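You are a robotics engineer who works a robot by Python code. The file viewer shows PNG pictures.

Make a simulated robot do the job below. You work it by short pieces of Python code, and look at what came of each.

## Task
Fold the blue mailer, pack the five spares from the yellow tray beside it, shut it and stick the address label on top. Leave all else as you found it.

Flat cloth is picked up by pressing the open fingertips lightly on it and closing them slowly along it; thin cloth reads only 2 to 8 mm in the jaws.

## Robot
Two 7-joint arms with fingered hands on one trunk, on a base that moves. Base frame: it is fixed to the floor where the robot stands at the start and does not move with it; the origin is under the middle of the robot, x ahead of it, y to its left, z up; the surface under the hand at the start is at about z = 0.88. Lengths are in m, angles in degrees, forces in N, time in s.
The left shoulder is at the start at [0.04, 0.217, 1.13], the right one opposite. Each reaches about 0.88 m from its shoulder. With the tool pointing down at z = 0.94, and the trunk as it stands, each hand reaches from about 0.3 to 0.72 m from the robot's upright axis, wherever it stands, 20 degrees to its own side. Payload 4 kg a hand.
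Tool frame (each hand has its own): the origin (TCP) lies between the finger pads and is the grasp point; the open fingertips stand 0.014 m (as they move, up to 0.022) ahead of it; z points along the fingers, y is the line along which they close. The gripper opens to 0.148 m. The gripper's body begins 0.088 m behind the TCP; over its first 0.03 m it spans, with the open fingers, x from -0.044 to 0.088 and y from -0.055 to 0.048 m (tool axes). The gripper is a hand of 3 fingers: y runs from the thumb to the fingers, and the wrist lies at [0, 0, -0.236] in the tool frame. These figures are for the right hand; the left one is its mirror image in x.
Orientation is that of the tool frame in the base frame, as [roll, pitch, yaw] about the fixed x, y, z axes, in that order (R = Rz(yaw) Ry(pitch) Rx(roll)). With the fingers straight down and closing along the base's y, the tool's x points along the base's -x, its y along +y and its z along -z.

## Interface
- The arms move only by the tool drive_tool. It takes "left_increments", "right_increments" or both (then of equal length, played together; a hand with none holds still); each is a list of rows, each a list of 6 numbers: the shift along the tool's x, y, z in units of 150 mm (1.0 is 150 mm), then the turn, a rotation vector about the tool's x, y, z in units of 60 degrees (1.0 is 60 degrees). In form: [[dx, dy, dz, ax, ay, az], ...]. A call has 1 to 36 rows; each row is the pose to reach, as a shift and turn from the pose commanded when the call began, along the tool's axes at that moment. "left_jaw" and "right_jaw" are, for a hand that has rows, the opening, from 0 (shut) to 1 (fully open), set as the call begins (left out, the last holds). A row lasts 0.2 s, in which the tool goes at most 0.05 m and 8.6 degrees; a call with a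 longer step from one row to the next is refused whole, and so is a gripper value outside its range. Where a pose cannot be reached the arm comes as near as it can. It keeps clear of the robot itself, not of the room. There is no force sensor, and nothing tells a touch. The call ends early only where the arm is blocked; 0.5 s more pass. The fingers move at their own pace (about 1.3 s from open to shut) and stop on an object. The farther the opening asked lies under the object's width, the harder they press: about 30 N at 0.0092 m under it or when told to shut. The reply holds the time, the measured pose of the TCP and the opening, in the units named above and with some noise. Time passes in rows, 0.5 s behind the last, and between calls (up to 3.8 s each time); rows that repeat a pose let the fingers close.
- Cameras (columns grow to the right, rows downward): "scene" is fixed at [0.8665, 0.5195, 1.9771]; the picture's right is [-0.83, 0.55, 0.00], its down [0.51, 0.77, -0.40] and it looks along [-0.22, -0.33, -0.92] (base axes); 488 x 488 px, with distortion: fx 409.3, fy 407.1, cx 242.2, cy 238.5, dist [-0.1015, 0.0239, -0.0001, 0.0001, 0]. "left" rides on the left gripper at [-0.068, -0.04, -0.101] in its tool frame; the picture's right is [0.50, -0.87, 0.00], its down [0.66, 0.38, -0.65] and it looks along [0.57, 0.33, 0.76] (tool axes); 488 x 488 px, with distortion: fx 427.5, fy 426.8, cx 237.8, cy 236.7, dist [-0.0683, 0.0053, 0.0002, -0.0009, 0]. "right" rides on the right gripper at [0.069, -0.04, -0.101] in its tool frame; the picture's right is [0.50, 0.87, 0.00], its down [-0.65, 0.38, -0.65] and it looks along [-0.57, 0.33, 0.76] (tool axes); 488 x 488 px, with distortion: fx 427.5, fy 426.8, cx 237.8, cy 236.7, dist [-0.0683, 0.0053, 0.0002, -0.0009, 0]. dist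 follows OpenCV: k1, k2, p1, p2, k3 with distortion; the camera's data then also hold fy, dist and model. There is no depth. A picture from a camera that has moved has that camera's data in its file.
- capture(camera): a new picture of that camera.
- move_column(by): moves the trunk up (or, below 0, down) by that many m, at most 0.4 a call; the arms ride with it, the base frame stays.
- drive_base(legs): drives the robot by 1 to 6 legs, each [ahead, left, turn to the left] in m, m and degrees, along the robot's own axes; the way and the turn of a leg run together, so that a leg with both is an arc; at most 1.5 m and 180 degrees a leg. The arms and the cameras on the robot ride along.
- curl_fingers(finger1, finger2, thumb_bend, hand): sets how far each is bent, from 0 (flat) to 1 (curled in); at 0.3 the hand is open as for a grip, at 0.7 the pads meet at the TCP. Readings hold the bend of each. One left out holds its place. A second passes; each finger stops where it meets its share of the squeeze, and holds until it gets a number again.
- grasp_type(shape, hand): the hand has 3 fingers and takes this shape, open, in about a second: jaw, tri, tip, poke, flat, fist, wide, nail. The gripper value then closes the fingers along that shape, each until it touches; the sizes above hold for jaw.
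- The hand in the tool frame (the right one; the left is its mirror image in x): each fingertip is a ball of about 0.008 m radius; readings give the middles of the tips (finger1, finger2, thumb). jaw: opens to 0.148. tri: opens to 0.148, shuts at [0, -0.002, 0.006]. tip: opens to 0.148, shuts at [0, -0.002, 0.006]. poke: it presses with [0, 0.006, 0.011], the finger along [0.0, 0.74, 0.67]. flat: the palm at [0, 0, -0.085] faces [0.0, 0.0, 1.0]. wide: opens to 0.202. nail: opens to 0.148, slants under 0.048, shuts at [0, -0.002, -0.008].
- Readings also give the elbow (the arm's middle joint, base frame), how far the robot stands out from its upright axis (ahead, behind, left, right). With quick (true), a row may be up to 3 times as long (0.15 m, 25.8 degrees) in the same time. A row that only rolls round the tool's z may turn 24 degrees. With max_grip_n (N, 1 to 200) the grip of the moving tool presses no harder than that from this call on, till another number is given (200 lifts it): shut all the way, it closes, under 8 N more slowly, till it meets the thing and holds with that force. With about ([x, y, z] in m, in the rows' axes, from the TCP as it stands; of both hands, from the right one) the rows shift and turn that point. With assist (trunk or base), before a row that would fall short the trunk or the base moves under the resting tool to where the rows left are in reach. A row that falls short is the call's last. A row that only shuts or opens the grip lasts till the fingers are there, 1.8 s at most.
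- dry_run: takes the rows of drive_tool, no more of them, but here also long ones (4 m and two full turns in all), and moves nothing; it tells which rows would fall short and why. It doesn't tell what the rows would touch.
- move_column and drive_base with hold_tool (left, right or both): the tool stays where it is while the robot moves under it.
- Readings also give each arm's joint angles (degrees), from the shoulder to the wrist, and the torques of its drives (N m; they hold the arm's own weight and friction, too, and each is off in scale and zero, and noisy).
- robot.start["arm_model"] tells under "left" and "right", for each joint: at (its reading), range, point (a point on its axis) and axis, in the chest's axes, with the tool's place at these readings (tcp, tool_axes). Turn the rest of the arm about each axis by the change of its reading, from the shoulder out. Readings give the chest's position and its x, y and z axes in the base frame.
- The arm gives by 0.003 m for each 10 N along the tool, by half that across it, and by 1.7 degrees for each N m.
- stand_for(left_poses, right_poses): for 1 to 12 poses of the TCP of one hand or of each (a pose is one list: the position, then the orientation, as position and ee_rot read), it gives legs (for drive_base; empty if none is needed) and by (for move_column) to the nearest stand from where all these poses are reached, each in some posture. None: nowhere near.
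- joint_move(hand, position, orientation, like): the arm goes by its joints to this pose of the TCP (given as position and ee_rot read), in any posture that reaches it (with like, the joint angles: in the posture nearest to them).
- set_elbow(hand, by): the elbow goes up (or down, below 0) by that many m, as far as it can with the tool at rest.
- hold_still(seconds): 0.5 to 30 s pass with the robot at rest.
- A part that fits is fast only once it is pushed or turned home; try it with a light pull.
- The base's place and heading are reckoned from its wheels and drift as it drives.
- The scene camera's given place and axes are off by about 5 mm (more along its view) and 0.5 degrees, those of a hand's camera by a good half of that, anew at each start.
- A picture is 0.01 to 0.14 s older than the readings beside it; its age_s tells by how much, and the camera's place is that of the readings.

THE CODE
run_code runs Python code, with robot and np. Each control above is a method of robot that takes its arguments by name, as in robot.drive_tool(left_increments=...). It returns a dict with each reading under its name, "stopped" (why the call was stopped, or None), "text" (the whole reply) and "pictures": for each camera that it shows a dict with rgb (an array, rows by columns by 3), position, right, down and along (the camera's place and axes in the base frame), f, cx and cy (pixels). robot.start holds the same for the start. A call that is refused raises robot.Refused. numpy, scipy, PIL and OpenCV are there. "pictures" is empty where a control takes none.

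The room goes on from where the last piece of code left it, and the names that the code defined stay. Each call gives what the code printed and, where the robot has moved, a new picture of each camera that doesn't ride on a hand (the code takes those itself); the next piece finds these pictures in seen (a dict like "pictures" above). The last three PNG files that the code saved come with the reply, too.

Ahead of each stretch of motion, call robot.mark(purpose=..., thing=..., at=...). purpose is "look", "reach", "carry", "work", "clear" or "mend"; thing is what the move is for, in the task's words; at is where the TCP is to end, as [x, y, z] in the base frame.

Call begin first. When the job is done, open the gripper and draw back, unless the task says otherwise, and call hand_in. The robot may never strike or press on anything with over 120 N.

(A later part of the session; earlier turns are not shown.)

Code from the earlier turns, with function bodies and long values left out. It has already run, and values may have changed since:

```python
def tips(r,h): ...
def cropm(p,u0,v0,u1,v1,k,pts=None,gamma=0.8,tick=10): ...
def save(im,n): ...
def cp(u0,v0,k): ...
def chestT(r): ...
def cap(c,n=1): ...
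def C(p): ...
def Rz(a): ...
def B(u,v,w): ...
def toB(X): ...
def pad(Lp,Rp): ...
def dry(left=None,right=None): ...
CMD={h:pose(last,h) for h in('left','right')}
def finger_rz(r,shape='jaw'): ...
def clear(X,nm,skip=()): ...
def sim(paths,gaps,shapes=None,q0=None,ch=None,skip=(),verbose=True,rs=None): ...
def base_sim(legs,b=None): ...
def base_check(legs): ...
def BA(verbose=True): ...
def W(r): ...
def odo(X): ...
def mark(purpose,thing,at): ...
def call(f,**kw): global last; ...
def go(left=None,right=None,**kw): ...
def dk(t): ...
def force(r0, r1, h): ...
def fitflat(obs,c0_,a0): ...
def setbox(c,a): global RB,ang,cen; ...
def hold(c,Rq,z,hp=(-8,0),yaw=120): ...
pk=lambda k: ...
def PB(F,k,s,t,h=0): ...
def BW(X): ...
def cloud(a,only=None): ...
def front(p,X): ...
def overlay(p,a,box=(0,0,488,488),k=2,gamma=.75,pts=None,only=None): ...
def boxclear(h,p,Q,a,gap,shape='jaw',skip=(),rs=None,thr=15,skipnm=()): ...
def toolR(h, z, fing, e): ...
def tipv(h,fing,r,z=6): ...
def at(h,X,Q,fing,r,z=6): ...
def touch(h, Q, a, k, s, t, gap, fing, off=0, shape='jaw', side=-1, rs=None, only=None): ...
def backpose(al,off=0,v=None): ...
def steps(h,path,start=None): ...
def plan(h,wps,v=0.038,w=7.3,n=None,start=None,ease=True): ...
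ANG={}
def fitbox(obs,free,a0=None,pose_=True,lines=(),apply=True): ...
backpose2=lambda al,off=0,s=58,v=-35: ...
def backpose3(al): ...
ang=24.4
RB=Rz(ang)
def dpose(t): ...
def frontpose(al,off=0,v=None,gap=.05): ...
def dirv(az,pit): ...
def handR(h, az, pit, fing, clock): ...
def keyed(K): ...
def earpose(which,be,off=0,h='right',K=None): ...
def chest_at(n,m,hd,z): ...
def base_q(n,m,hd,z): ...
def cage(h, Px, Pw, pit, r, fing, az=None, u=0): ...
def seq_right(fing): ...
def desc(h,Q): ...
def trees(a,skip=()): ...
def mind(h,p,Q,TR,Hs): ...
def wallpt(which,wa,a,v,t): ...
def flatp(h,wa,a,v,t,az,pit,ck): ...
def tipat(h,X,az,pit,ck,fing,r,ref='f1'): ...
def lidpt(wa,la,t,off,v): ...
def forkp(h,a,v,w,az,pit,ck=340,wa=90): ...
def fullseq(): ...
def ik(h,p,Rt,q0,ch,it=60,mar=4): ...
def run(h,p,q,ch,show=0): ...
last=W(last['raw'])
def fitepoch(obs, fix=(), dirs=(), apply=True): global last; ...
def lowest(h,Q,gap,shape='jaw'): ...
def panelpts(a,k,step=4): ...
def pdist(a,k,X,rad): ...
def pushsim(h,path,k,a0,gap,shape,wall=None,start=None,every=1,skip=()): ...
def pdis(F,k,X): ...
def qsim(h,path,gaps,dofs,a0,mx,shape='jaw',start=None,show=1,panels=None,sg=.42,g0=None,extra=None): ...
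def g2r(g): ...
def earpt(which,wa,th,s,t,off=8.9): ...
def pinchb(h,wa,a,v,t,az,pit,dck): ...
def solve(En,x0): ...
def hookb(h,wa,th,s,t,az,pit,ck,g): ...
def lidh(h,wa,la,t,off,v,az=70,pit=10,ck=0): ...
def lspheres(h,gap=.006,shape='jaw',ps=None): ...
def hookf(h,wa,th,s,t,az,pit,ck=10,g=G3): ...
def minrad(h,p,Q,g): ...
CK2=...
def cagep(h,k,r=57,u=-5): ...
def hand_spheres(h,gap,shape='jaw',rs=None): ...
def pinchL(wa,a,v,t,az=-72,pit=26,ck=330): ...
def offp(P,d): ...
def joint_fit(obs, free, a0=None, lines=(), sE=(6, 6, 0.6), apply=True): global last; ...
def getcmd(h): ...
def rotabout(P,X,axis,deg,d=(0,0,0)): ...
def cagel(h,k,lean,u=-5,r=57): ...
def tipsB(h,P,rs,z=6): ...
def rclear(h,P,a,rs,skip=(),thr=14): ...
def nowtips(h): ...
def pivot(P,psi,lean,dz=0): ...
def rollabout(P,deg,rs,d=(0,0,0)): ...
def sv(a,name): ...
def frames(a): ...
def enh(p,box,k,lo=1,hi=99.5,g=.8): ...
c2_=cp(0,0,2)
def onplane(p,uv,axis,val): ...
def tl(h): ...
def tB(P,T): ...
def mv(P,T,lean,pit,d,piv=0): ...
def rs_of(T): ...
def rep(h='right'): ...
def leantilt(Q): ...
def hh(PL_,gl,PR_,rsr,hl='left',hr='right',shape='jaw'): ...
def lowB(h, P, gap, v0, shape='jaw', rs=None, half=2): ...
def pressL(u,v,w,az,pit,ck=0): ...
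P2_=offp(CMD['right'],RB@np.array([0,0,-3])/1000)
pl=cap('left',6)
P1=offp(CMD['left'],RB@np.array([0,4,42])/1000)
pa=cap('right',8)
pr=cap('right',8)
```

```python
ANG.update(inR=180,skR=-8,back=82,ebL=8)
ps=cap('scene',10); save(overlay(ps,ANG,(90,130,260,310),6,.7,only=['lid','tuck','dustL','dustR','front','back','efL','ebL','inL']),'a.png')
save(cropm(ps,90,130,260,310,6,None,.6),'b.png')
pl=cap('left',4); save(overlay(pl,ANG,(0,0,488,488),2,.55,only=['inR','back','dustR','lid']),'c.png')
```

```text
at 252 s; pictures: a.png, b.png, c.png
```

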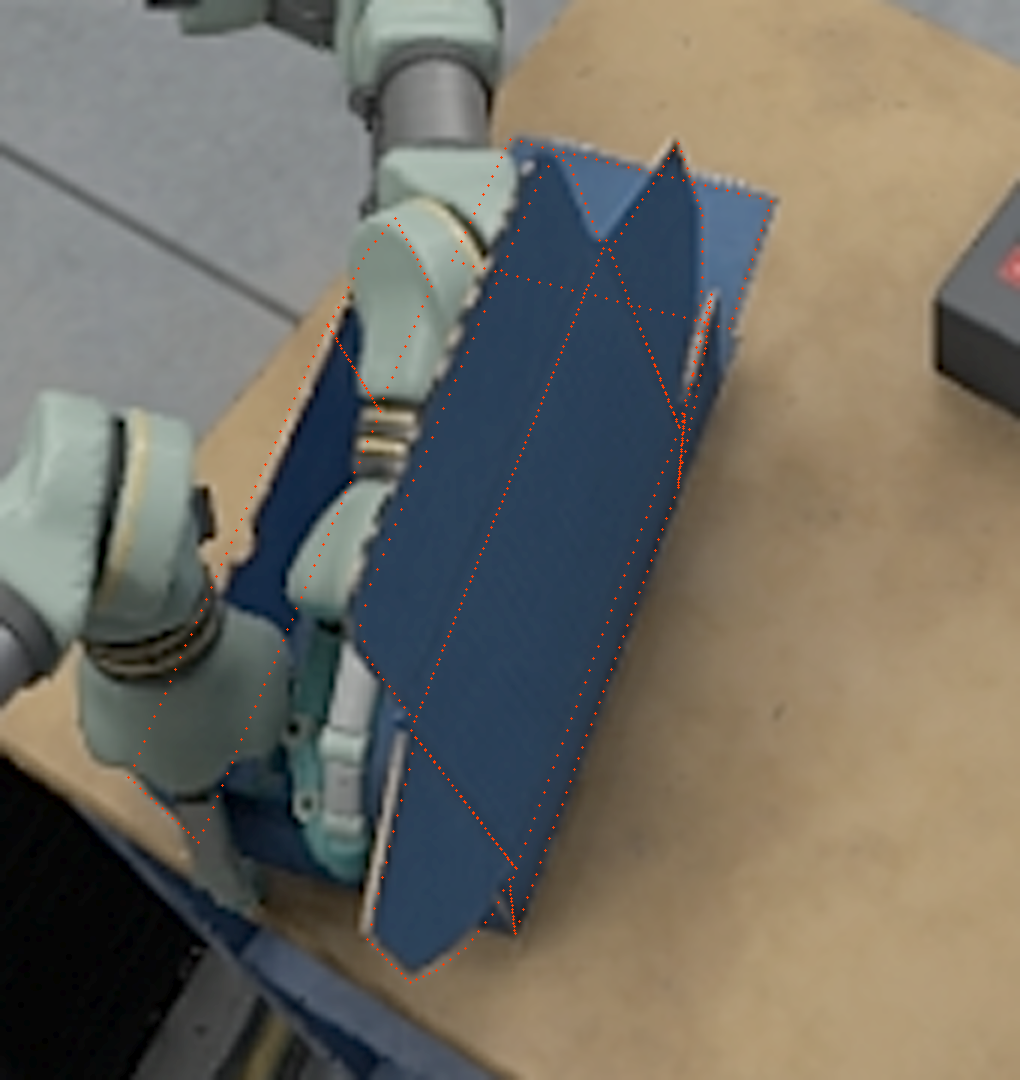

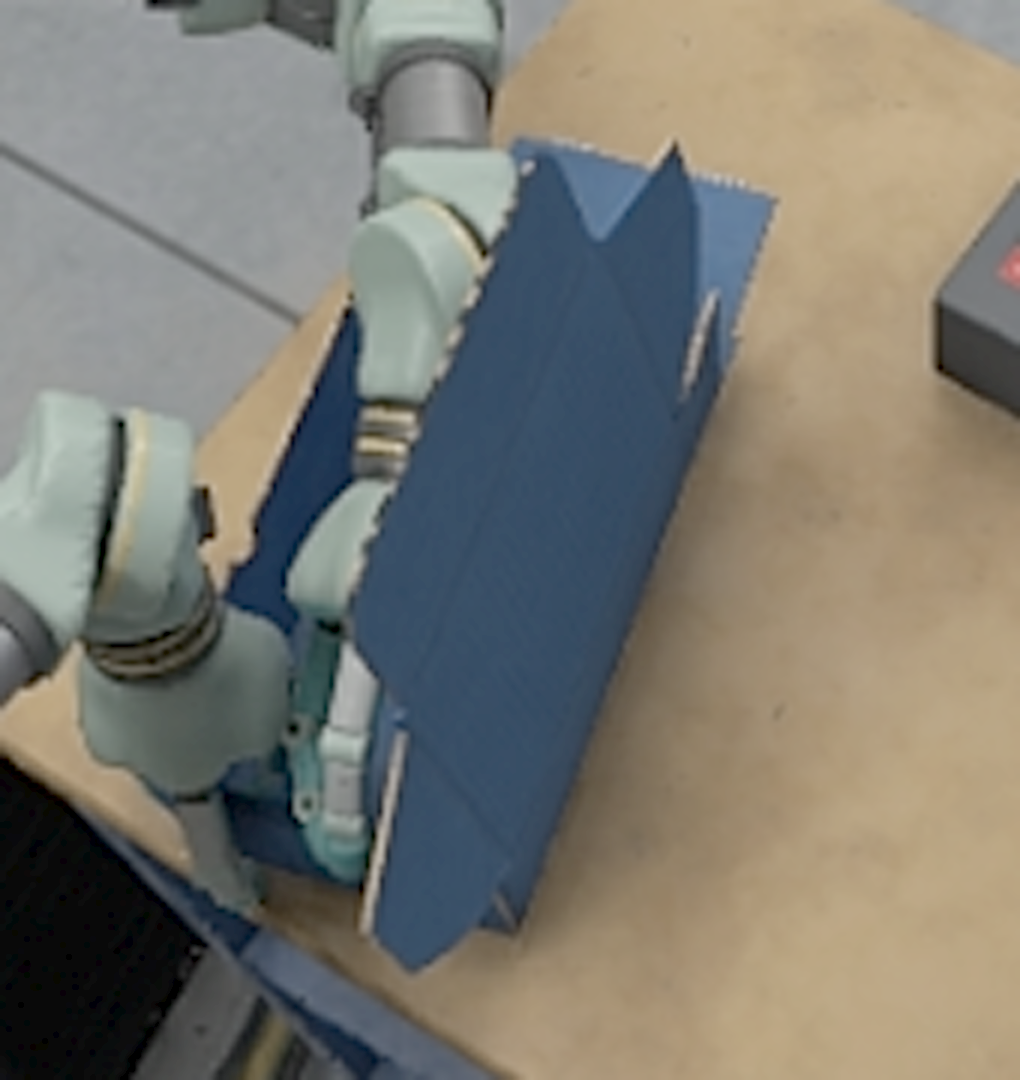

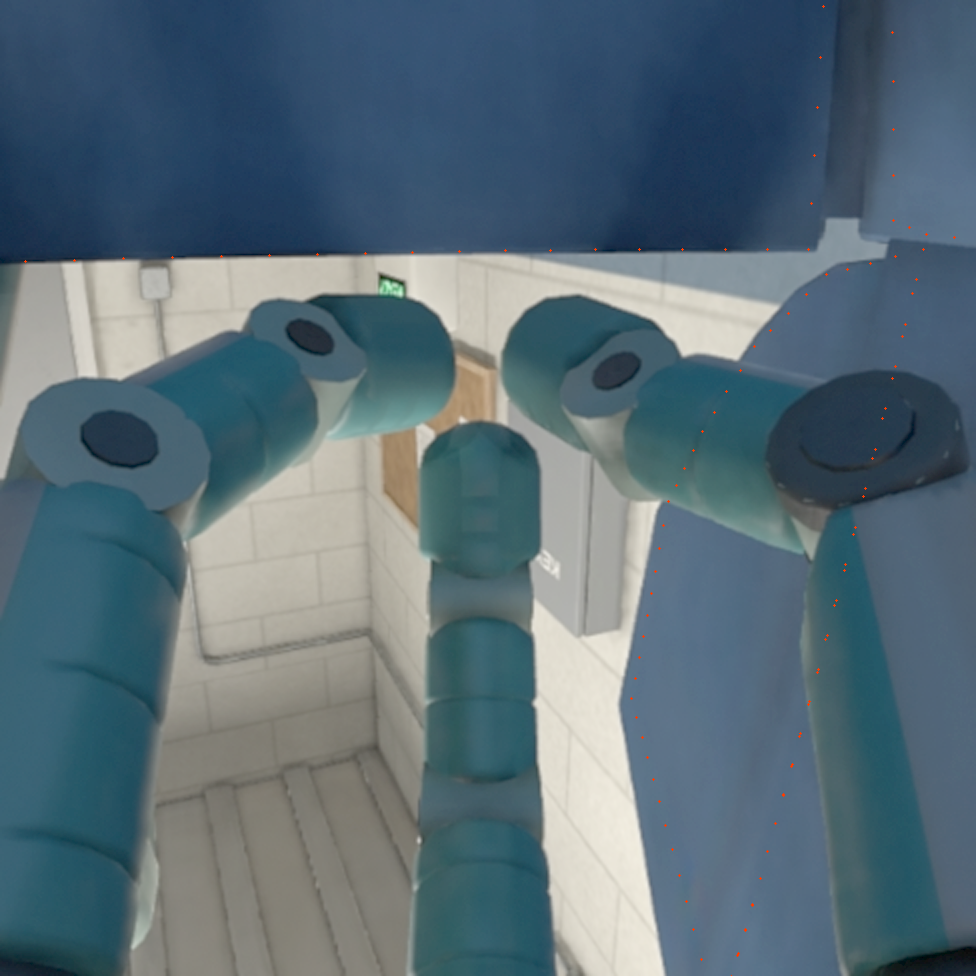

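```python
c6=cp(90,130,6)
obs=[('inL',80,73,ps,c6(775,200)),('inL',80,-73,ps,c6(515,140)),('dustL',74,122,ps,c6(677,142)),('lid',154,112,ps,c6(598,240)),('lid',154,-112,ps,c6(402,722)),('dustR',74,122,ps,c6(368,932)),('base',79.5,-123,ps,c6(518,935)),('ebL',0,80.5,ps,c6(686,400)),('ebL',48,76.5,ps,c6(708,318))]
fitbox(obs,['back','lid','ebL'])
_frz=finger_rz
def finger_rz(r,shape='jaw'):
    if r>82:
        al=np.arcsin(min(1,(r-32)/106.)); e=np.array([np.sin(al),np.cos(al)]); return (np.array([32,-88.])+np.outer([0,50,82.5,106],e))/1000
    return _frz(r,shape)
def HS(h,r): return hand_spheres(h,.05,'jaw',[r,r,r] if np.isscalar(r) else list(r))
def pen(a,k,X,rad):
    d,hh_,do=pdis(frames(a),k,X); j=(d-rad-.85).argmin(); return (d-rad-.85)[j],j
def earsim(h,path,rs,a0,ks=('efL','ebL'),show=1):
    a=dict(a0); mx={k:a.get(k,0)/.53 for k in ks}
    for i,(P_,r) in enumerate(zip(path,rs)):
        Hs,nm=HS(h,r); X=tB(P_,Hs[:,:3]); rad=Hs[:,3]*1000; o=[]
        for k in ks:
            th=a.get(k,0); who=''
            if pen(dict(a,**{k:th}),k,X,rad)[0]<0:
                while th<178 and pen(dict(a,**{k:th}),k,X,rad)[0]<0: th+=1
            else:
                while th>mx[k]*.53 and pen(dict(a,**{k:th-1}),k,X,rad)[0]>=0: th-=1
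            a[k]=th; mx[k]=max(mx[k],th); d,j=pen(a,k,X,rad); o_,e1,e2,n=frames(a)[k]; Y=X[j]-o_
            o.append('%s %3.0f %s s%.0f t%.0f d%.0f'%(k,th,nm[j],Y@e1,Y@e2,d))
        if i%show==0: print(i,toB(P_[0]).round(),'r%.0f'%r,' | '.join(o),'|',boxclear(h,*P_,a,.05,'jaw',ks,[r]*3,12))
    return a
def earP(v,w,pit,u=0,az=-90,top='f1'): return B(u,v,w),handR('left',az,pit,top,0)
for rr in (60,66):
    print('r',rr); P0_=earP(193,80,15); n1=6
    path=[P0_]*n1+[earP(v,w,15) for v,w in zip(np.linspace(183,58,14),np.linspace(80,72,14))]
    earsim('left',path,list(np.linspace(109,rr,n1))+[rr]*14,dict(ANG,efL=0))
```

```text
res [ 0.  -0.3 -0.1 -0.5 -0.4 -1.   0.4 -1.1  0.7  0.  -0.6 -0.1  0.2  0.1
  0.   1.7 -0.3  1.4] shift B [2.  2.6] turn 0.11 {'back': np.float64(83.8), 'lid': np.float64(13.5), 'ebL': np.float64(6.8)}
box T [ 0.7389 -0.3312  0.8821] yaw T 106.23
r 60
0 [  0. 193.  80.] r109 efL   0 thtip s102 t33 d20 | ebL   7 f2 s105 t36 d24 | 
1 [  0. 193.  80.] r99 efL   0 thtip s92 t34 d8 | ebL   7 f2tip s91 t34 d11 | 
2 [  0. 193.  80.] r89 efL   0 thtip s83 t36 d2 | ebL   7 f2tip s84 t36 d0 | 
3 [  0. 193.  80.] r80 efL   0 thtip s78 t39 d7 | ebL  18 f2tip s78 t39 d0 | 
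4 [  0. 193.  80.] r70 efL   0 th s84 t44 d16 | ebL  24 f2tip s79 t42 d0 | 
5 [  0. 193.  80.] r60 efL   0 th s82 t48 d23 | ebL  29 f2tip s81 t46 d0 | 
6 [  0. 183.  80.] r60 efL   0 th s80 t49 d22 | ebL  35 f2tip s72 t46 d0 | 
7 [  0. 173.  79.] r60 efL   0 th s78 t50 d21 | ebL  40 f2tip s63 t46 d1 | 
8 [  0. 164.  79.] r60 efL   0 th s68 t49 d21 | ebL  46 f2tip s55 t45 d0 | 
9 [ -0. 154.  78.] r60 efL   0 th s59 t49 d21 | ebL  54 f2tip s48 t44 d0 | 
10 [ -0. 145.  78.] r60 efL   0 th s49 t48 d20 | ebL  65 f2tip s41 t44 d0 | 
11 [ -0. 135.  77.] r60 efL   0 th s39 t47 d20 | ebL  79 f2tip s35 t43 d1 | 
12 [ -0. 125.  76.] r60 efL   0 th s30 t47 d20 | ebL  95 f2tip s32 t43 d0 | 
13 [ -0. 116.  76.] r60 efL   0 th s20 t46 d20 | ebL 112 f2tip s31 t42 d0 | 
14 [ -0. 106.  75.] r60 efL   0 th s10 t46 d20 | ebL 128 f2tip s33 t41 d1 | 
15 [-0. 96. 74.] r60 efL   0 th s1 t45 d20 | ebL 139 f2tip s37 t41 d0 | 
16 [-0. 87. 74.] r60 efL   0 th s-1 t47 d20 | ebL 147 f2tip s44 t40 d0 | 
17 [ 0. 77. 73.] r60 efL   0 th s-3 t48 d21 | ebL 153 f2tip s51 t39 d0 | 
18 [-0. 68. 73.] r60 efL   0 th s-5 t50 d21 | ebL 158 f2tip s59 t39 d1 | 
19 [-0. 58. 72.] r60 efL   0 th s-7 t51 d22 | ebL 161 f2tip s67 t38 d1 | 
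r 66
0 [  0. 193.  80.] r109 efL   0 thtip s102 t33 d20 | ebL   7 f2 s105 t36 d24 | 
1 [  0. 193.  80.] r100 efL   0 thtip s93 t34 d9 | ebL   7 f2tip s92 t34 d13 | 
2 [  0. 193.  80.] r92 efL   0 thtip s85 t36 d3 | ebL   7 f2tip s85 t36 d3 | 
3 [  0. 193.  80.] r83 efL   0 thtip s79 t38 d4 | ebL  15 f2tip s79 t38 d0 | 
4 [  0. 193.  80.] r75 efL   0 thtip s77 t40 d12 | ebL  21 f2tip s79 t41 d0 | 
5 [  0. 193.  80.] r66 efL   0 th s83 t45 d19 | ebL  26 f2tip s80 t44 d0 | 
6 [  0. 183.  80.] r66 efL   0 th s73 t45 d17 | ebL  31 f2tip s70 t44 d1 | 
7 [  0. 173.  79.] r66 efL   0 th s79 t48 d17 | ebL  36 f2tip s61 t43 d1 | 
8 [  0. 164.  79.] r66 efL   0 th s69 t48 d17 | ebL  41 f2tip s53 t43 d0 | 
9 [ -0. 154.  78.] r66 efL   0 th s59 t47 d16 | ebL  49 f2tip s45 t42 d0 | 
10 [ -0. 145.  78.] r66 efL   0 th s50 t46 d16 | ebL  60 f2tip s37 t41 d0 | 
11 [ -0. 135.  77.] r66 efL   0 th s40 t46 d16 | ebL  75 f2tip s31 t41 d0 | 
12 [ -0. 125.  76.] r66 efL   0 th s30 t45 d16 | ebL  94 f2tip s26 t40 d0 | 
13 [ -0. 116.  76.] r66 efL   0 th s21 t45 d16 | ebL 115 f2tip s25 t40 d0 | 
14 [ -0. 106.  75.] r66 efL   0 th s11 t44 d16 | ebL 133 f2tip s27 t39 d0 | 
15 [-0. 96. 74.] r66 efL   0 th s2 t43 d16 | ebL 145 f2tip s32 t38 d0 | 
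16 [-0. 87. 74.] r66 efL   0 th s-8 t43 d17 | ebL 153 f2tip s39 t38 d0 | 
17 [ 0. 77. 73.] r66 efL   0 th s-3 t47 d19 | ebL 159 f2tip s47 t37 d1 | 
18 [-0. 68. 73.] r66 efL   0 th s-5 t49 d21 | ebL 163 f2tip s55 t37 d1 | 
19 [-0. 58. 72.] r66 efL   0 th s-7 t51 d22 | ebL 165 f2tip s64 t36 d0 |
at 252 s; pictures: none, as the robot has not moved
```

```python
def cageL(Px,Pw,pit,az,r,fing,u=-5,lean=0):
    P_=cage('left',Px,Pw,pit,r,fing,-az,u)
    return rotabout(P_,(u,123-Px,Pw),(0,1,0),-lean) if lean else P_
def chestB(u,v,hd,z): 
    p=B(u,v,0); p[2]=z; return p+RB@Rz(hd)@[.005,0,0],RB@Rz(hd)
ch=chestB(-500,119,3,1.125)
q0=np.array(last['left_joint angles'])
for fing in ('f2','f1','th'):
    print('=====',fing)
    Pe=earP(165,80,15,-3.5,-90,fing)
    mid=(B(-10,120,150),handR('left',-85,18,'f2',{'f2':0,'f1':300,'th':60}[fing]))
    path=plan('left',[mid,Pe,earP(56,72,15,-1,-90,fing),earP(200,80,15,-3,-90,fing)])
    q=run('left',path,q0,chestT(last))
    for t in np.linspace(0,1,8): q,e,_=ik('left',*path[-1],q,chestB(-516+16*t,-68+187*t,-9+12*t,1.125))
    keys=[cageL(*k,57,fing) for k in CK2]+[cageL(-9.5,50,84,90,42,fing),cageL(-9.5,35,88,90,28,fing),cageL(-9.5,25,88,90,13,fing),cageL(-9.5,22,86,90,13,fing,lean=27)]
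    pa=plan('left',[(B(-10,330,40),keys[0][1]),keys[0]],start=path[-1]); q=run('left',pa,q,ch)
    pa=plan('left',keys[1:],start=keys[0]); q=run('left',pa,q,ch,4)
```

```text
===== f2
  err 0.0001 min [ 41.  43. -53.  77. -91.  56.   3.] max [ 61.  70. -36. 107. -60.  97.  73.]
  err 0.0000 min [ 30.  42. -49.  76. -70.  71.   1.] max [ 52.  52. -38.  94. -55.  73.  34.]
    0 [ -6. 286. -53.] (-78, 3) [ 30.  43. -42.  80. -57.  70.   4.] 0.000 elb [-322.  579.   13.]
    4 [ -5. 220.  60.] (-85, 3) [ 42.  43. -46.  93. -60.  63.  26.] 0.000 elb [-277.  579.   50.]
    8 [ -5. 127.  82.] (-90, 24) [ 65.  36. -64.  98. -80.  60.  55.] 0.000 elb [-192.  543.  127.]
    12 [ -5. 114.  77.] (-90, 50) [ 85.  29. -80.  98. -96.  73.  72.] 0.000 elb [-146.  503.  220.]
    16 [ -5. 106.  65.] (-90, 76) [  99.   14.  -94.   90. -103.   90.   75.] 0.000 elb [-118.  418.  298.]
    20 [ -6. 127.  29.] (-14, 78) [ 101.   13. -103.  101. -118.   88.   89.] 0.000 elb [-118.  406.  311.]
  err 0.0000 min [  30.    9. -107.   80. -138.   60.    4.] max [103.  45. -41. 114. -57.  95. 108.]
===== f1
  err 0.0001 min [ 50.  42. -57.  77. -91.  56.  76.] max [ 61.  72. -41. 105. -50.  94. 142.]
  err 0.0000 min [ 38.  46. -65.  76. -55.  62. 113.] max [ 61.  57. -56.  94. -39.  67. 148.]
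    0 [ -6. 286. -53.] (-78, 3) [ 39.  48. -60.  80. -40.  64. 116.] 0.000 elb [-306.  599.   48.]
    4 [ -5. 220.  60.] (-85, 3) [ 53.  48. -65.  93. -41.  55. 135.] 0.000 elb [-265.  601.   96.]
    8 [ -5. 127.  82.] (-90, 24) [ 80.  39. -88.  98. -56.  45. 167.] 0.000 elb [-182.  557.  196.]
    12 [ -5. 114.  77.] (-90, 50) [ 118.   20. -131.   98.  -32.   35.  167.] 0.000 elb [-158.  458.  390.]
    16 [ -5. 106.  65.] (-90, 76) [ 127.   -2. -143.   86.  -32.   53.  168.] 0.017 elb [-165.  325.  444.]
    20 [ -6. 127.  29.] (-14, 78) [ 124.   -3. -143.   82.  -45.   57.  168.] 0.072 elb [-154.  313.  426.]
  err 0.1167 min [  39.   -6. -143.   77.  -56.   35.  116.] max [127.  51. -60.  99. -26.  67. 168.]
===== th
  err 0.0001 min [  36.   42.  -53.   77.  -91.   56. -115.] max [ 61.  69. -28. 106. -63. 100.  71.]
  err 0.0000 min [  27.   39.  -42.   76.  -77.   75. -116.] max [ 48.  49. -30.  94. -63.  77. -85.]
    0 [ -6. 286. -53.] (-78, 3) [  27.   40.  -34.   80.  -66.   74. -113.] 0.000 elb [-327.  566.   -3.]
    4 [ -5. 220.  60.] (-85, 3) [ 38.  39. -38.  93. -69.  68. -91.] 0.000 elb [-281.  564.   29.]
    8 [ -5. 127.  82.] (-90, 24) [ 60.  33. -56.  98. -88.  67. -64.] 0.000 elb [-195.  531.  102.]
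    12 [ -5. 114.  77.] (-90, 50) [  80.   28.  -73.   98. -103.   80.  -49.] 0.000 elb [-146.  498.  196.]
    16 [ -5. 106.  65.] (-90, 76) [  95.   15.  -89.   90. -109.   95.  -46.] 0.000 elb [-116.  418.  280.]
    20 [ -6. 127.  29.] (-14, 78) [  99.   13.  -99.  101. -122.   93.  -33.] 0.000 elb [-116.  409.  295.]
  err 0.0000 min [  27.   10. -104.   80. -140.   66. -113.] max [101.  42. -33. 114. -65.  99. -15.]
at 252 s; pictures: none, as the robot has not moved
```

```python
getcmd('left'); getcmd('right'); L0=CMD['left']; R0=CMD['right']
print(toB(L0[0]).round(1),toB(R0[0]).round(1),leantilt(R0[1]))
ANG.update(efL=0)
Lw=[(B(12,-25,135),handR('left',-81,22,'f2',0)),(B(-22,85,150),handR('left',-80,20,'f2',42)),(B(-22,180,135),handR('left',-83,17,'f2',100)),(B(-8,215,100),handR('left',-87,15,'th',0))]
Lp=plan('left',Lw)
def pinR(u,v,w,pit,lean=0,az=90): 
    P_=(B(u,v,w),handR('right',az,pit,'f1',0)); return rotabout(P_,(u,v,w),(0,1,0),-lean)
R1=pinR(-64,-122,42,89,5); R2=pinR(-8,-125,58,75,3)
Ra=plan('right',[R1],n=6); Rb=plan('right',[R2],start=R1,n=8)
Rp=[R0]*3+Ra+[R1]*0+Rb
Rp=[R0]*3+plan('right',[R1,R2],n=len(Lp)-3)
print(len(Lp),len(Rp))
for i,(a_,b_) in enumerate(zip(*pad(Lp,Rp))): print(i,toB(a_[0]).round(),boxclear('left',*a_,ANG,.01,thr=15),'|',toB(b_[0]).round(),boxclear('right',*b_,ANG,.06,thr=10),'|',hh(a_,.01,b_,[39]*3))
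sim({'left':Lp,'right':Rp},{'left':.01,'right':.06}); dry(left=Lp,right=Rp)
```

```text
left cmd-meas [-1.4  1.8  0.2] 0.0
right cmd-meas [-0.1 -1.6 -1.3] 0.0
[  29.4 -126.1  112.6] [ -60.2 -108.4   15.5] (np.float64(3.8), np.float64(10.4))
23 23
0 [  27. -107.  117.] lid:10wrist tuck:13wrist dustL:10wrist topR:15f1tip | [ -60. -108.   15.] base:-2f1tip front:5th efR:8f2 outR:3f2 topR:3f2 inR:10f2 | (3, 'f1', 'body')
1 [ 21. -72. 125.]  | [ -60. -108.   15.] base:-2f1tip front:5th efR:8f2 outR:3f2 topR:3f2 inR:10f2 | (11, 'f1', 'body')
2 [ 15. -40. 132.]  | [ -60. -108.   15.] base:-2f1tip front:5th efR:8f2 outR:3f2 topR:3f2 inR:10f2 | (24, 'f1', 'body')
3 [ 10. -16. 137.]  | [ -61. -109.   16.] base:-2f1tip front:6th efR:9f2 outR:5f2 topR:5f2 | (40, 'f1', 'body')
4 [  3.   5. 140.]  | [ -63. -111.   17.] base:-0f1tip front:9th outR:7f2 topR:7f2 | (58, 'f1tip', 'body')
5 [ -3.  25. 143.]  | [ -64. -113.   19.] base:1f1tip outR:9f2 topR:9f2 | (75, 'f1tip', 'body')
6 [-10.  42. 146.]  | [ -65. -114.   20.] base:3f1tip | (90, 'f2', 'wrist')
7 [-15.  58. 148.]  | [ -66. -116.   22.] base:5f1tip | (104, 'f2', 'wrist')
8 [-19.  72. 150.]  | [ -66. -117.   24.] base:7f1tip | (119, 'f2tip', 'body')
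9 [-22.  85. 150.]  | [ -66. -118.   26.] base:10f1tip | (133, 'f2tip', 'body')
10 [-24.  98. 150.]  | [ -67. -118.   28.]  | (146, 'f2tip', 'body')
11 [-25. 109. 149.]  | [ -66. -119.   30.]  | (159, 'f2tip', 'body')
12 [-26. 120. 148.]  | [ -66. -120.   32.]  | (171, 'f2tip', 'f1')
13 [-27. 131. 147.]  | [ -66. -120.   34.]  | (180, 'f2tip', 'f1')
14 [-27. 141. 145.]  | [ -65. -121.   37.]  | (189, 'f2tip', 'f1')
15 [-27. 150. 143.]  | [ -65. -121.   39.]  | (198, 'f2tip', 'f1')
16 [-26. 160. 141.]  | [ -64. -122.   42.] outR:9f2tip | (207, 'f2tip', 'f1')
17 [-24. 170. 138.]  | [ -61. -123.   44.] outR:9f2tip | (218, 'f2tip', 'f1')
18 [-22. 180. 135.]  | [ -53. -123.   47.] outR:9f2tip | (229, 'f2tip', 'f1')
19 [-19. 190. 129.]  | [ -41. -124.   50.] outR:10thtip | (241, 'f2tip', 'f1')
20 [-15. 201. 118.]  | [ -27. -124.   53.] outR:10thtip | (252, 'thtip', 'f1')
21 [-10. 211. 105.]  | [ -14. -125.   57.] outR:10thtip | (264, 'thtip', 'f1')
22 [ -8. 215. 100.]  | [  -8. -125.   58.] outR:10f2tip | (269, 'thtip', 'f1')
left 23 rows err 0.0000 q [  31.   69.  -22.   80.  -67.   99. -110.] elb [ 0.39 -0.75  1.02] wr [ 0.32 -0.48  1.04]
right 23 rows err 0.0000 q [  89.   16.  -81.   89.  124. -101.   66.] elb [ 1.19 -0.38  1.12] wr [ 0.92 -0.3   1.17]
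   l-table 64 cam@0 | r-table -1 f1tip@0 | a- 3 f1/body@0
DRY: ok
at 252 s; pictures: scene
```

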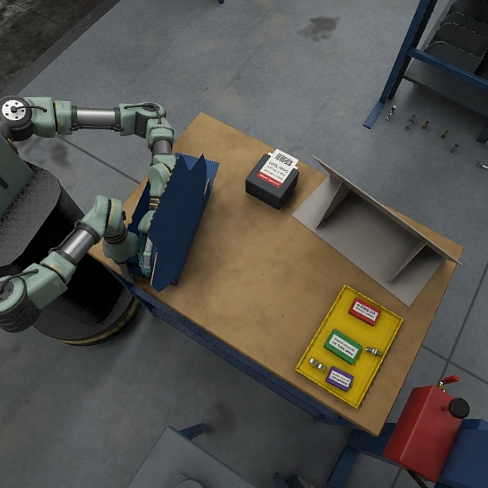

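```python
Ra=offp(R0,RB@np.array([-3,-2,8])/1000)
Rp=plan('right',[Ra],n=2,ease=False)+plan('right',[R1,R2],start=Ra,n=len(Lp)-2)
for i in range(5): print(boxclear('right',*Rp[i],ANG,.06,thr=8),hh(Lp[i],.01,Rp[i],[39]*3))
mark('reach','left ears of the blue mailer (right hand: hold on the right wall)',Lp[-1][0])
go(left=Lp,right=Rp,right_jaw=.06/.148)
print(last['right_shape'],last['left_shape'])
cap('right',1); pr=cap('right',8); pl=cap('left',6); ps=cap('scene',8)
save(overlay(pr,ANG,(0,0,488,488),2,.55,only=['inR','base','front','back']),'a.png'); save(overlay(pl,ANG,(0,0,488,488),2,.55,only=['efL','ebL','base','front','back']),'b.png')
save(overlay(ps,ANG,(90,130,260,310),6,.7,only=['lid','dustL','dustR','front','efL','ebL','inL']),'c.png')
```

```text
base:2f1tip outR:7f2 topR:7f2 (6, 'f1', 'body')
base:5f1tip (15, 'f1', 'body')
base:6f1tip (29, 'f1', 'body')
base:6f1tip (45, 'f1', 'body')
base:7f1tip (62, 'f1tip', 'body')
left B [ -7.9 213.2 101. ] err [ 0.1 -1.8  1. ] ang 0.1 gap 0.009 q [  31.   68.  -21.   81.  -67.   98. -110.] elbT [ 0.39 -0.75  1.02]
right B [  -9.  -125.    58.2] err [-1.   0.   0.2] ang 0.5 gap 0.0582 q [  89.   16.  -80.   90.  124. -102.   66.] elbT [ 1.19 -0.38  1.13]
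jaw wide
at 257 s; pictures: scene, a.png, b.png, c.png
```

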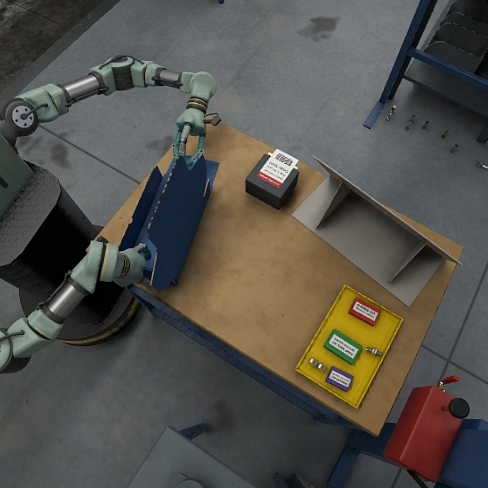

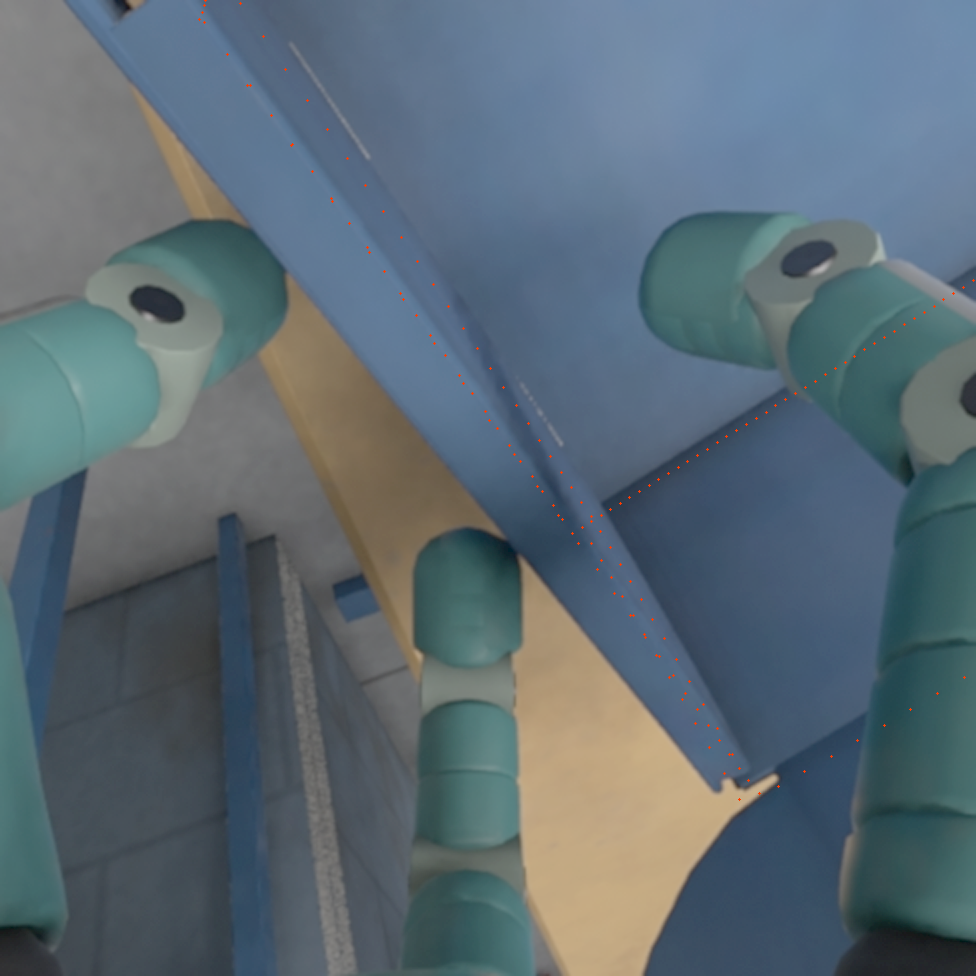

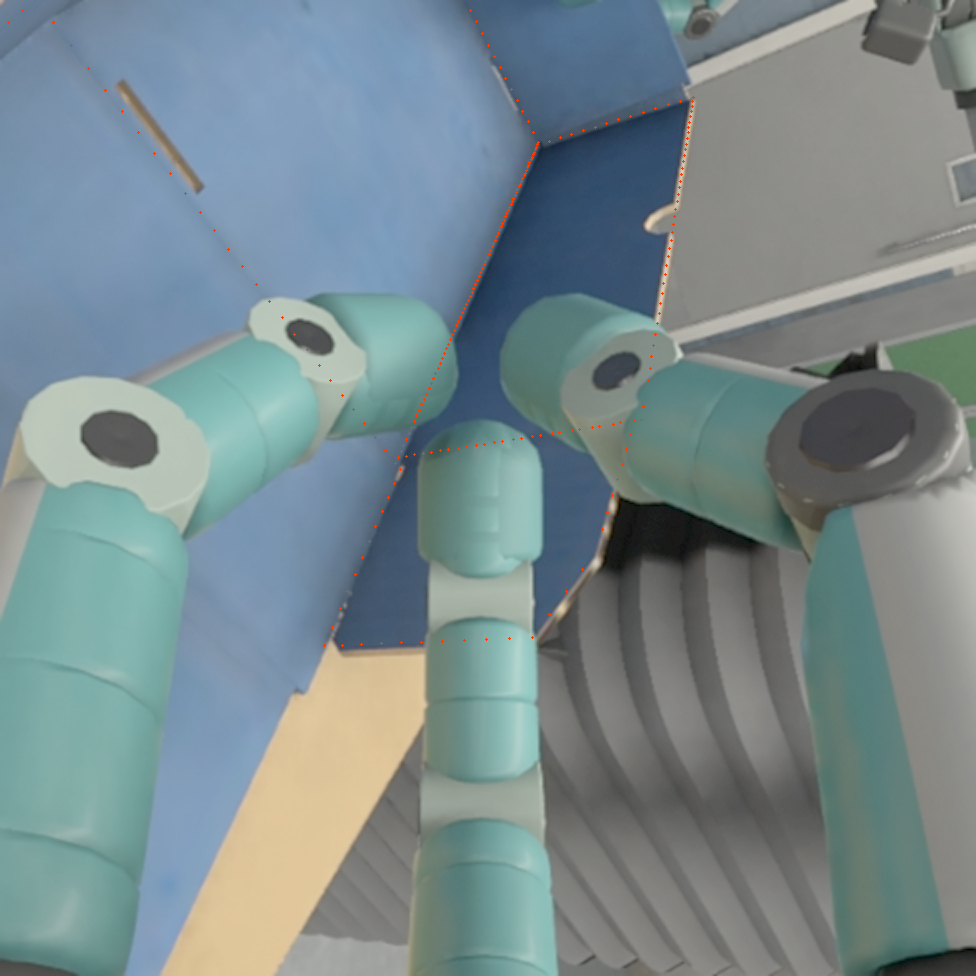

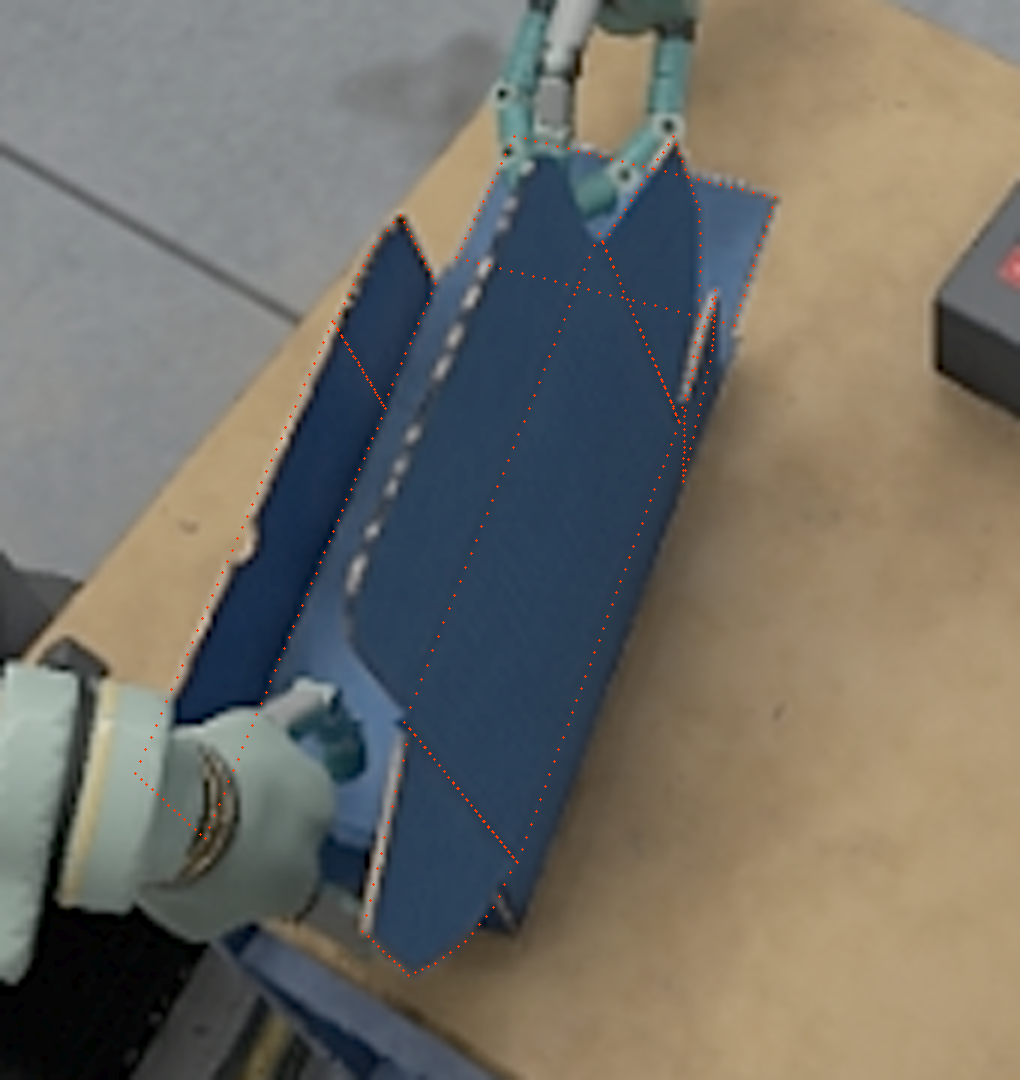

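```python
ANG.update(front=84.3)
Pe=earP(168,80,15,-3.5,-88,'th')
L1=CMD['left']; Pm=earP(200,86,15,-4,-88,'th')
Lp=plan('left',[Pm],n=7,ease=False)+plan('left',[Pe],start=Pm,n=3)
rs=[min(109,12+i*11.5) for i in range(len(Lp))]
earsim('left',Lp,rs,ANG,show=2)
print([hh(x,.14,CMD['right'],[15]*3) for x in Lp[-1:]]); X=tB(Pe,HS('left',109)[0][:,:3]); print({k:v for k,v in clear(np.c_[BW(X),HS('left',109)[0][:,3]],HS('left',109)[1]).items()})
mark('reach','left ears of the blue mailer',Pe[0])
go(left=Lp,right=[CMD['right']],left_jaw=1,right_jaw=0,max_grip_n=35)
print(toB(tips(last,'left')).round(1).tolist(),toB(tips(last,'right')).round(1).tolist(),last['right_bend'])
cap('right',1); pr=cap('right',4); pl=cap('left',6); ps=cap('scene',8)
save(overlay(pr,ANG,(0,0,488,488),2,.55,only=['inR','base','front','back']),'a.png'); save(overlay(pl,ANG,(0,0,488,488),2,.55,only=['efL','ebL','base','front','back']),'b.png')
save(overlay(ps,ANG,(110,110,250,250),7,.7,only=['dustL','efL','ebL','inL'],pts=tips(last,'left')),'c.png')
```

```text
0 [ -7. 213.  98.] r12 efL   0 f2 s106 t83 d58 | ebL   7 f1 s117 t81 d65 | 
2 [ -6. 209.  94.] r35 efL   0 f2 s93 t71 d41 | ebL   7 f1 s102 t70 d47 | 
4 [ -5. 204.  90.] r58 efL   0 f2tip s84 t58 d23 | ebL   7 f1tip s92 t56 d27 | 
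6 [ -4. 200.  86.] r81 efL   0 f2tip s82 t45 d4 | ebL   7 f1tip s89 t44 d7 | 
8 [ -4. 175.  81.] r104 efL   3 f2 s80 t39 d1 | ebL   7 f1 s86 t38 d2 | 
[(221, 'thtip', 'f1')]
{'easel': (np.float64(0.2404761248507622), 'f1tip'), 'disp': (np.float64(0.08571615653382034), 'f1tip'), 'tray': (np.float64(0.46781484518808003), 'f1tip'), 'table': (np.float64(0.02497836860875747), 'f1tip')}
left B [ -5.  166.8  79.9] err [-1.5 -1.2 -0.1] ang 0.3 gap 0.2006 q [  31.   64.  -22.   86.  -68.   92. -104.] elbT [ 0.4  -0.73  1.  ]
right B [  -8.9 -125.2   58.1] err [-0.9 -0.2  0.1] ang 0.6 gap 0.0023 q [  89.   16.  -80.   90.  124. -102.   66.] elbT [ 1.19 -0.38  1.12]
[[90.2, 196.5, 30.7], [-98.1, 187.2, 29.8], [-4.9, 151.4, 189.2]] [[-7.1, -107.6, 57.8], [-2.9, -128.0, 52.3], [-12.0, -125.5, 50.9]] [0.65, 0.71, 0.7]
at 260 s; pictures: scene, a.png, b.png, c.png
```

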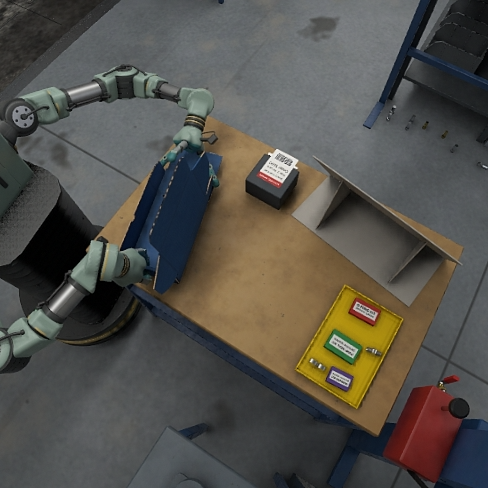

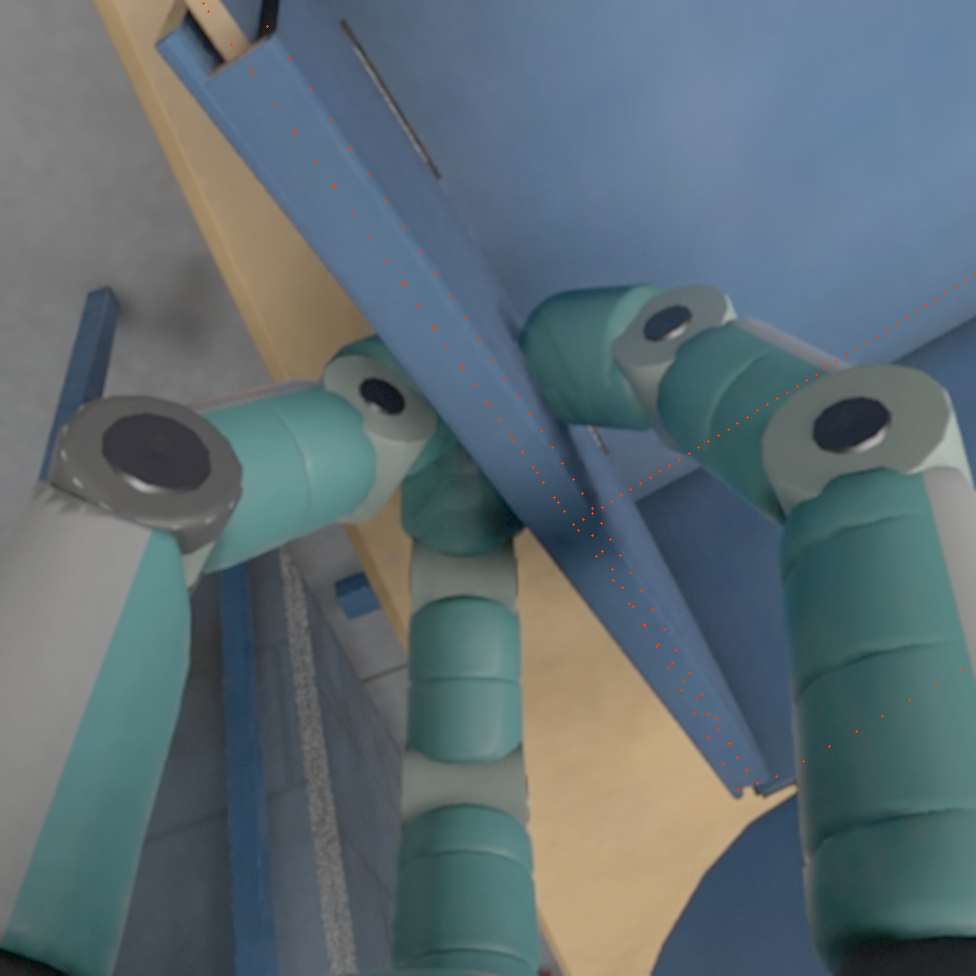

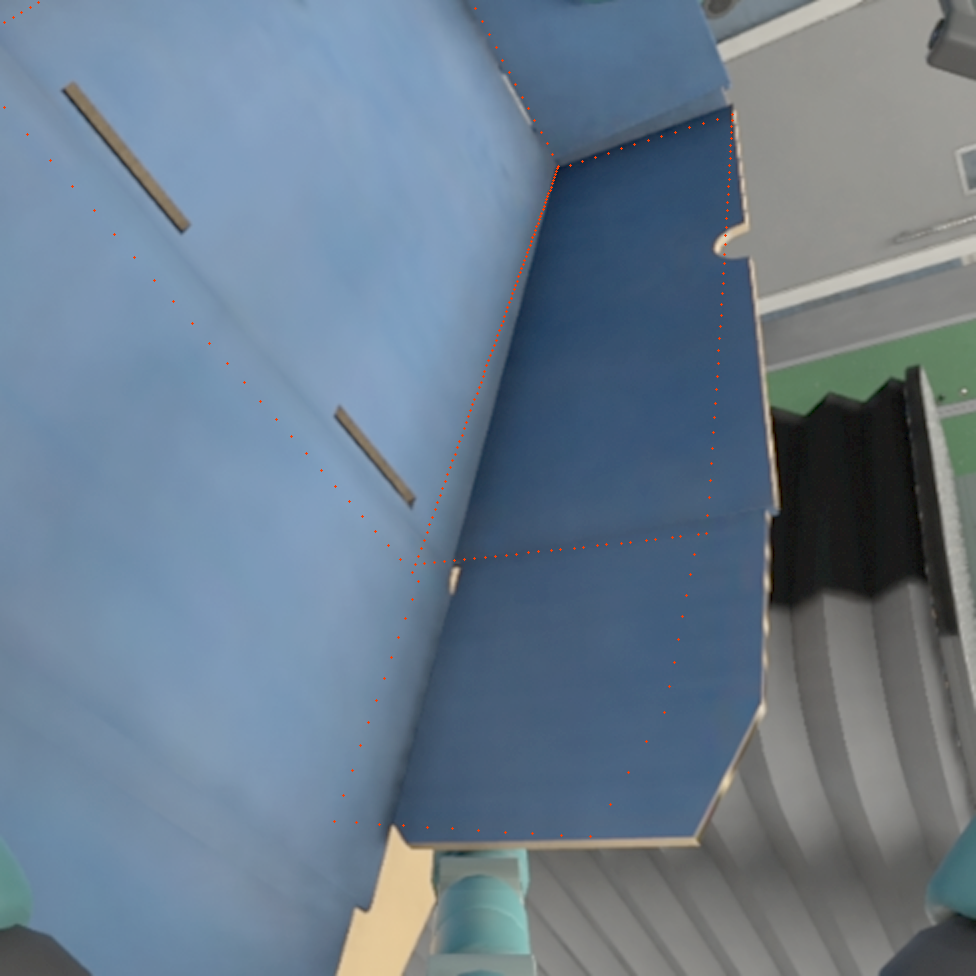

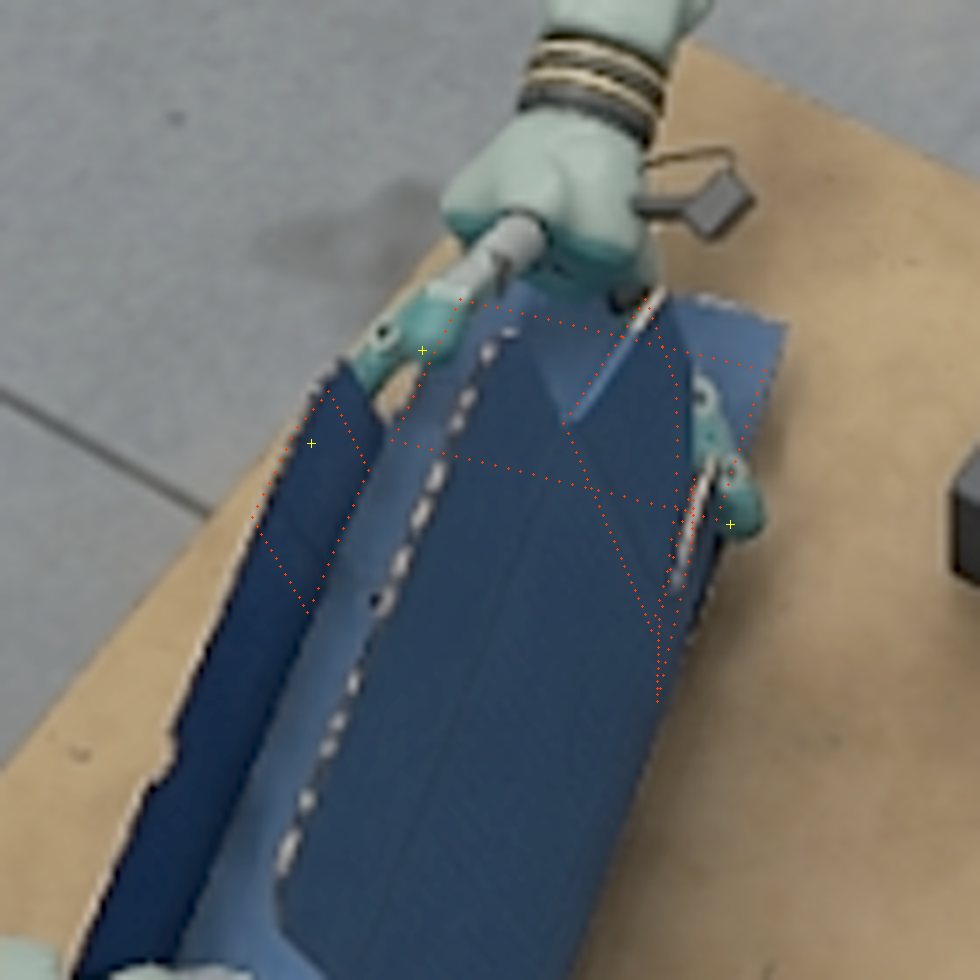

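```python
PL=C(pl)
print(toB(PL['position']).round(1))
print('front-left base corner',onplane(PL,c2_(455,567),0,-79.5).round(1),'top',onplane(PL,c2_(776,510),0,-87.5).round(1),'ear end',onplane(PL,c2_(410,845),0,-80).round(1),onplane(PL,c2_(697,843),0,-86).round(1))
for w in (0,10,15,20): print(w,'slots',[onplane(PL,c2_(*uv),2,w).round(1).tolist() for uv in [(68,87),(186,229),(338,409),(412,503)]])
P=C(pr); print('R top',onplane(P,c2_(208,76),2,84).round(1),onplane(P,c2_(270,36),2,84).round(1),onplane(P,c2_(738,797),2,84).round(1),'slot',onplane(P,c2_(345,20),2,0).round(1),onplane(P,c2_(440,177),2,0).round(1))
```

```text
[ 61.2 258.4 143.4]
front-left base corner [-79.5 123.9  14.9] top [-87.5 116.7  99. ] ear end [-80.  200.   26.2] [-86.  196.1  85.7]
0 slots [[63.6, 105.4, 0.0], [26.5, 105.0, 0.0], [-32.9, 103.8, 0.0], [-70.0, 104.8, 0.0]]
10 slots [[63.4, 116.0, 10.0], [28.9, 115.7, 10.0], [-26.3, 114.5, 10.0], [-60.8, 115.5, 10.0]]
15 slots [[63.3, 121.4, 15.0], [30.1, 121.0, 15.0], [-23.0, 119.9, 15.0], [-56.3, 120.9, 15.0]]
20 slots [[63.3, 126.7, 20.0], [31.4, 126.4, 20.0], [-19.8, 125.3, 20.0], [-51.7, 126.3, 20.0]]
R top [ -71.3 -119.5   84. ] [ -71.  -113.2   84. ] [  86.1 -120.7   84. ] slot [ -53.6 -104.4    0. ] [ -20.5 -104.8    0. ]
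at 260 s; pictures: none, as the robot has not moved
```

```python
setbox(B(4,3.5,0),ang)
R3=rotabout(CMD['right'],(-11,-120.5,54),(1,0,0),-8,(0,0,-2))
Pe2=earP(158,78,15,-1.5,-88,'th')
Lp=[CMD['left']]*2+plan('left',[Pe2],n=4); Rp=plan('right',[R3],n=4)
mark('work','left ears of the blue mailer',Pe2[0])
r0=last
go(left=Lp,right=Rp,left_jaw=.55,max_grip_n=35)
print(toB(tips(last,'left')).round(1).tolist(),toB(tips(last,'right')).round(1).tolist(),last['left_bend'])
cap('left',1); pl=cap('left',6); ps=cap('scene',8)
ANG.update(efL=38,ebL=38,front=88,back=88)
save(overlay(pl,ANG,(0,0,488,488),2,.55,only=['efL','ebL','base','front','back']),'b.png')
save(overlay(ps,ANG,(110,110,250,250),7,.7,only=['dustL','efL','ebL','inL'],pts=tips(last,'left')),'c.png')
```

```text
box T [ 0.7344 -0.3284  0.8821] yaw T 106.23
left B [ -2.5 159.2  77.5] err [-1.   1.2 -0.5] ang 0.3 gap 0.1749 q [  32.   63.  -23.   85.  -69.   92. -104.] elbT [ 0.4  -0.72  0.99]
right B [ -11.4 -126.6   57.4] err [0.6 1.2 0.3] ang 0.5 gap 0.0026 q [  93.   12.  -85.   88.  126. -106.   70.] elbT [ 1.16 -0.38  1.15]
[[88.0, 183.6, 29.2], [-78.1, 166.0, 34.2], [-2.6, 133.0, 158.9]] [[-9.4, -110.0, 54.7], [-5.5, -130.2, 52.0], [-15.6, -128.6, 51.5]] [0.09, 0.25, 0.17]
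at 263 s; pictures: scene, b.png, c.png
```

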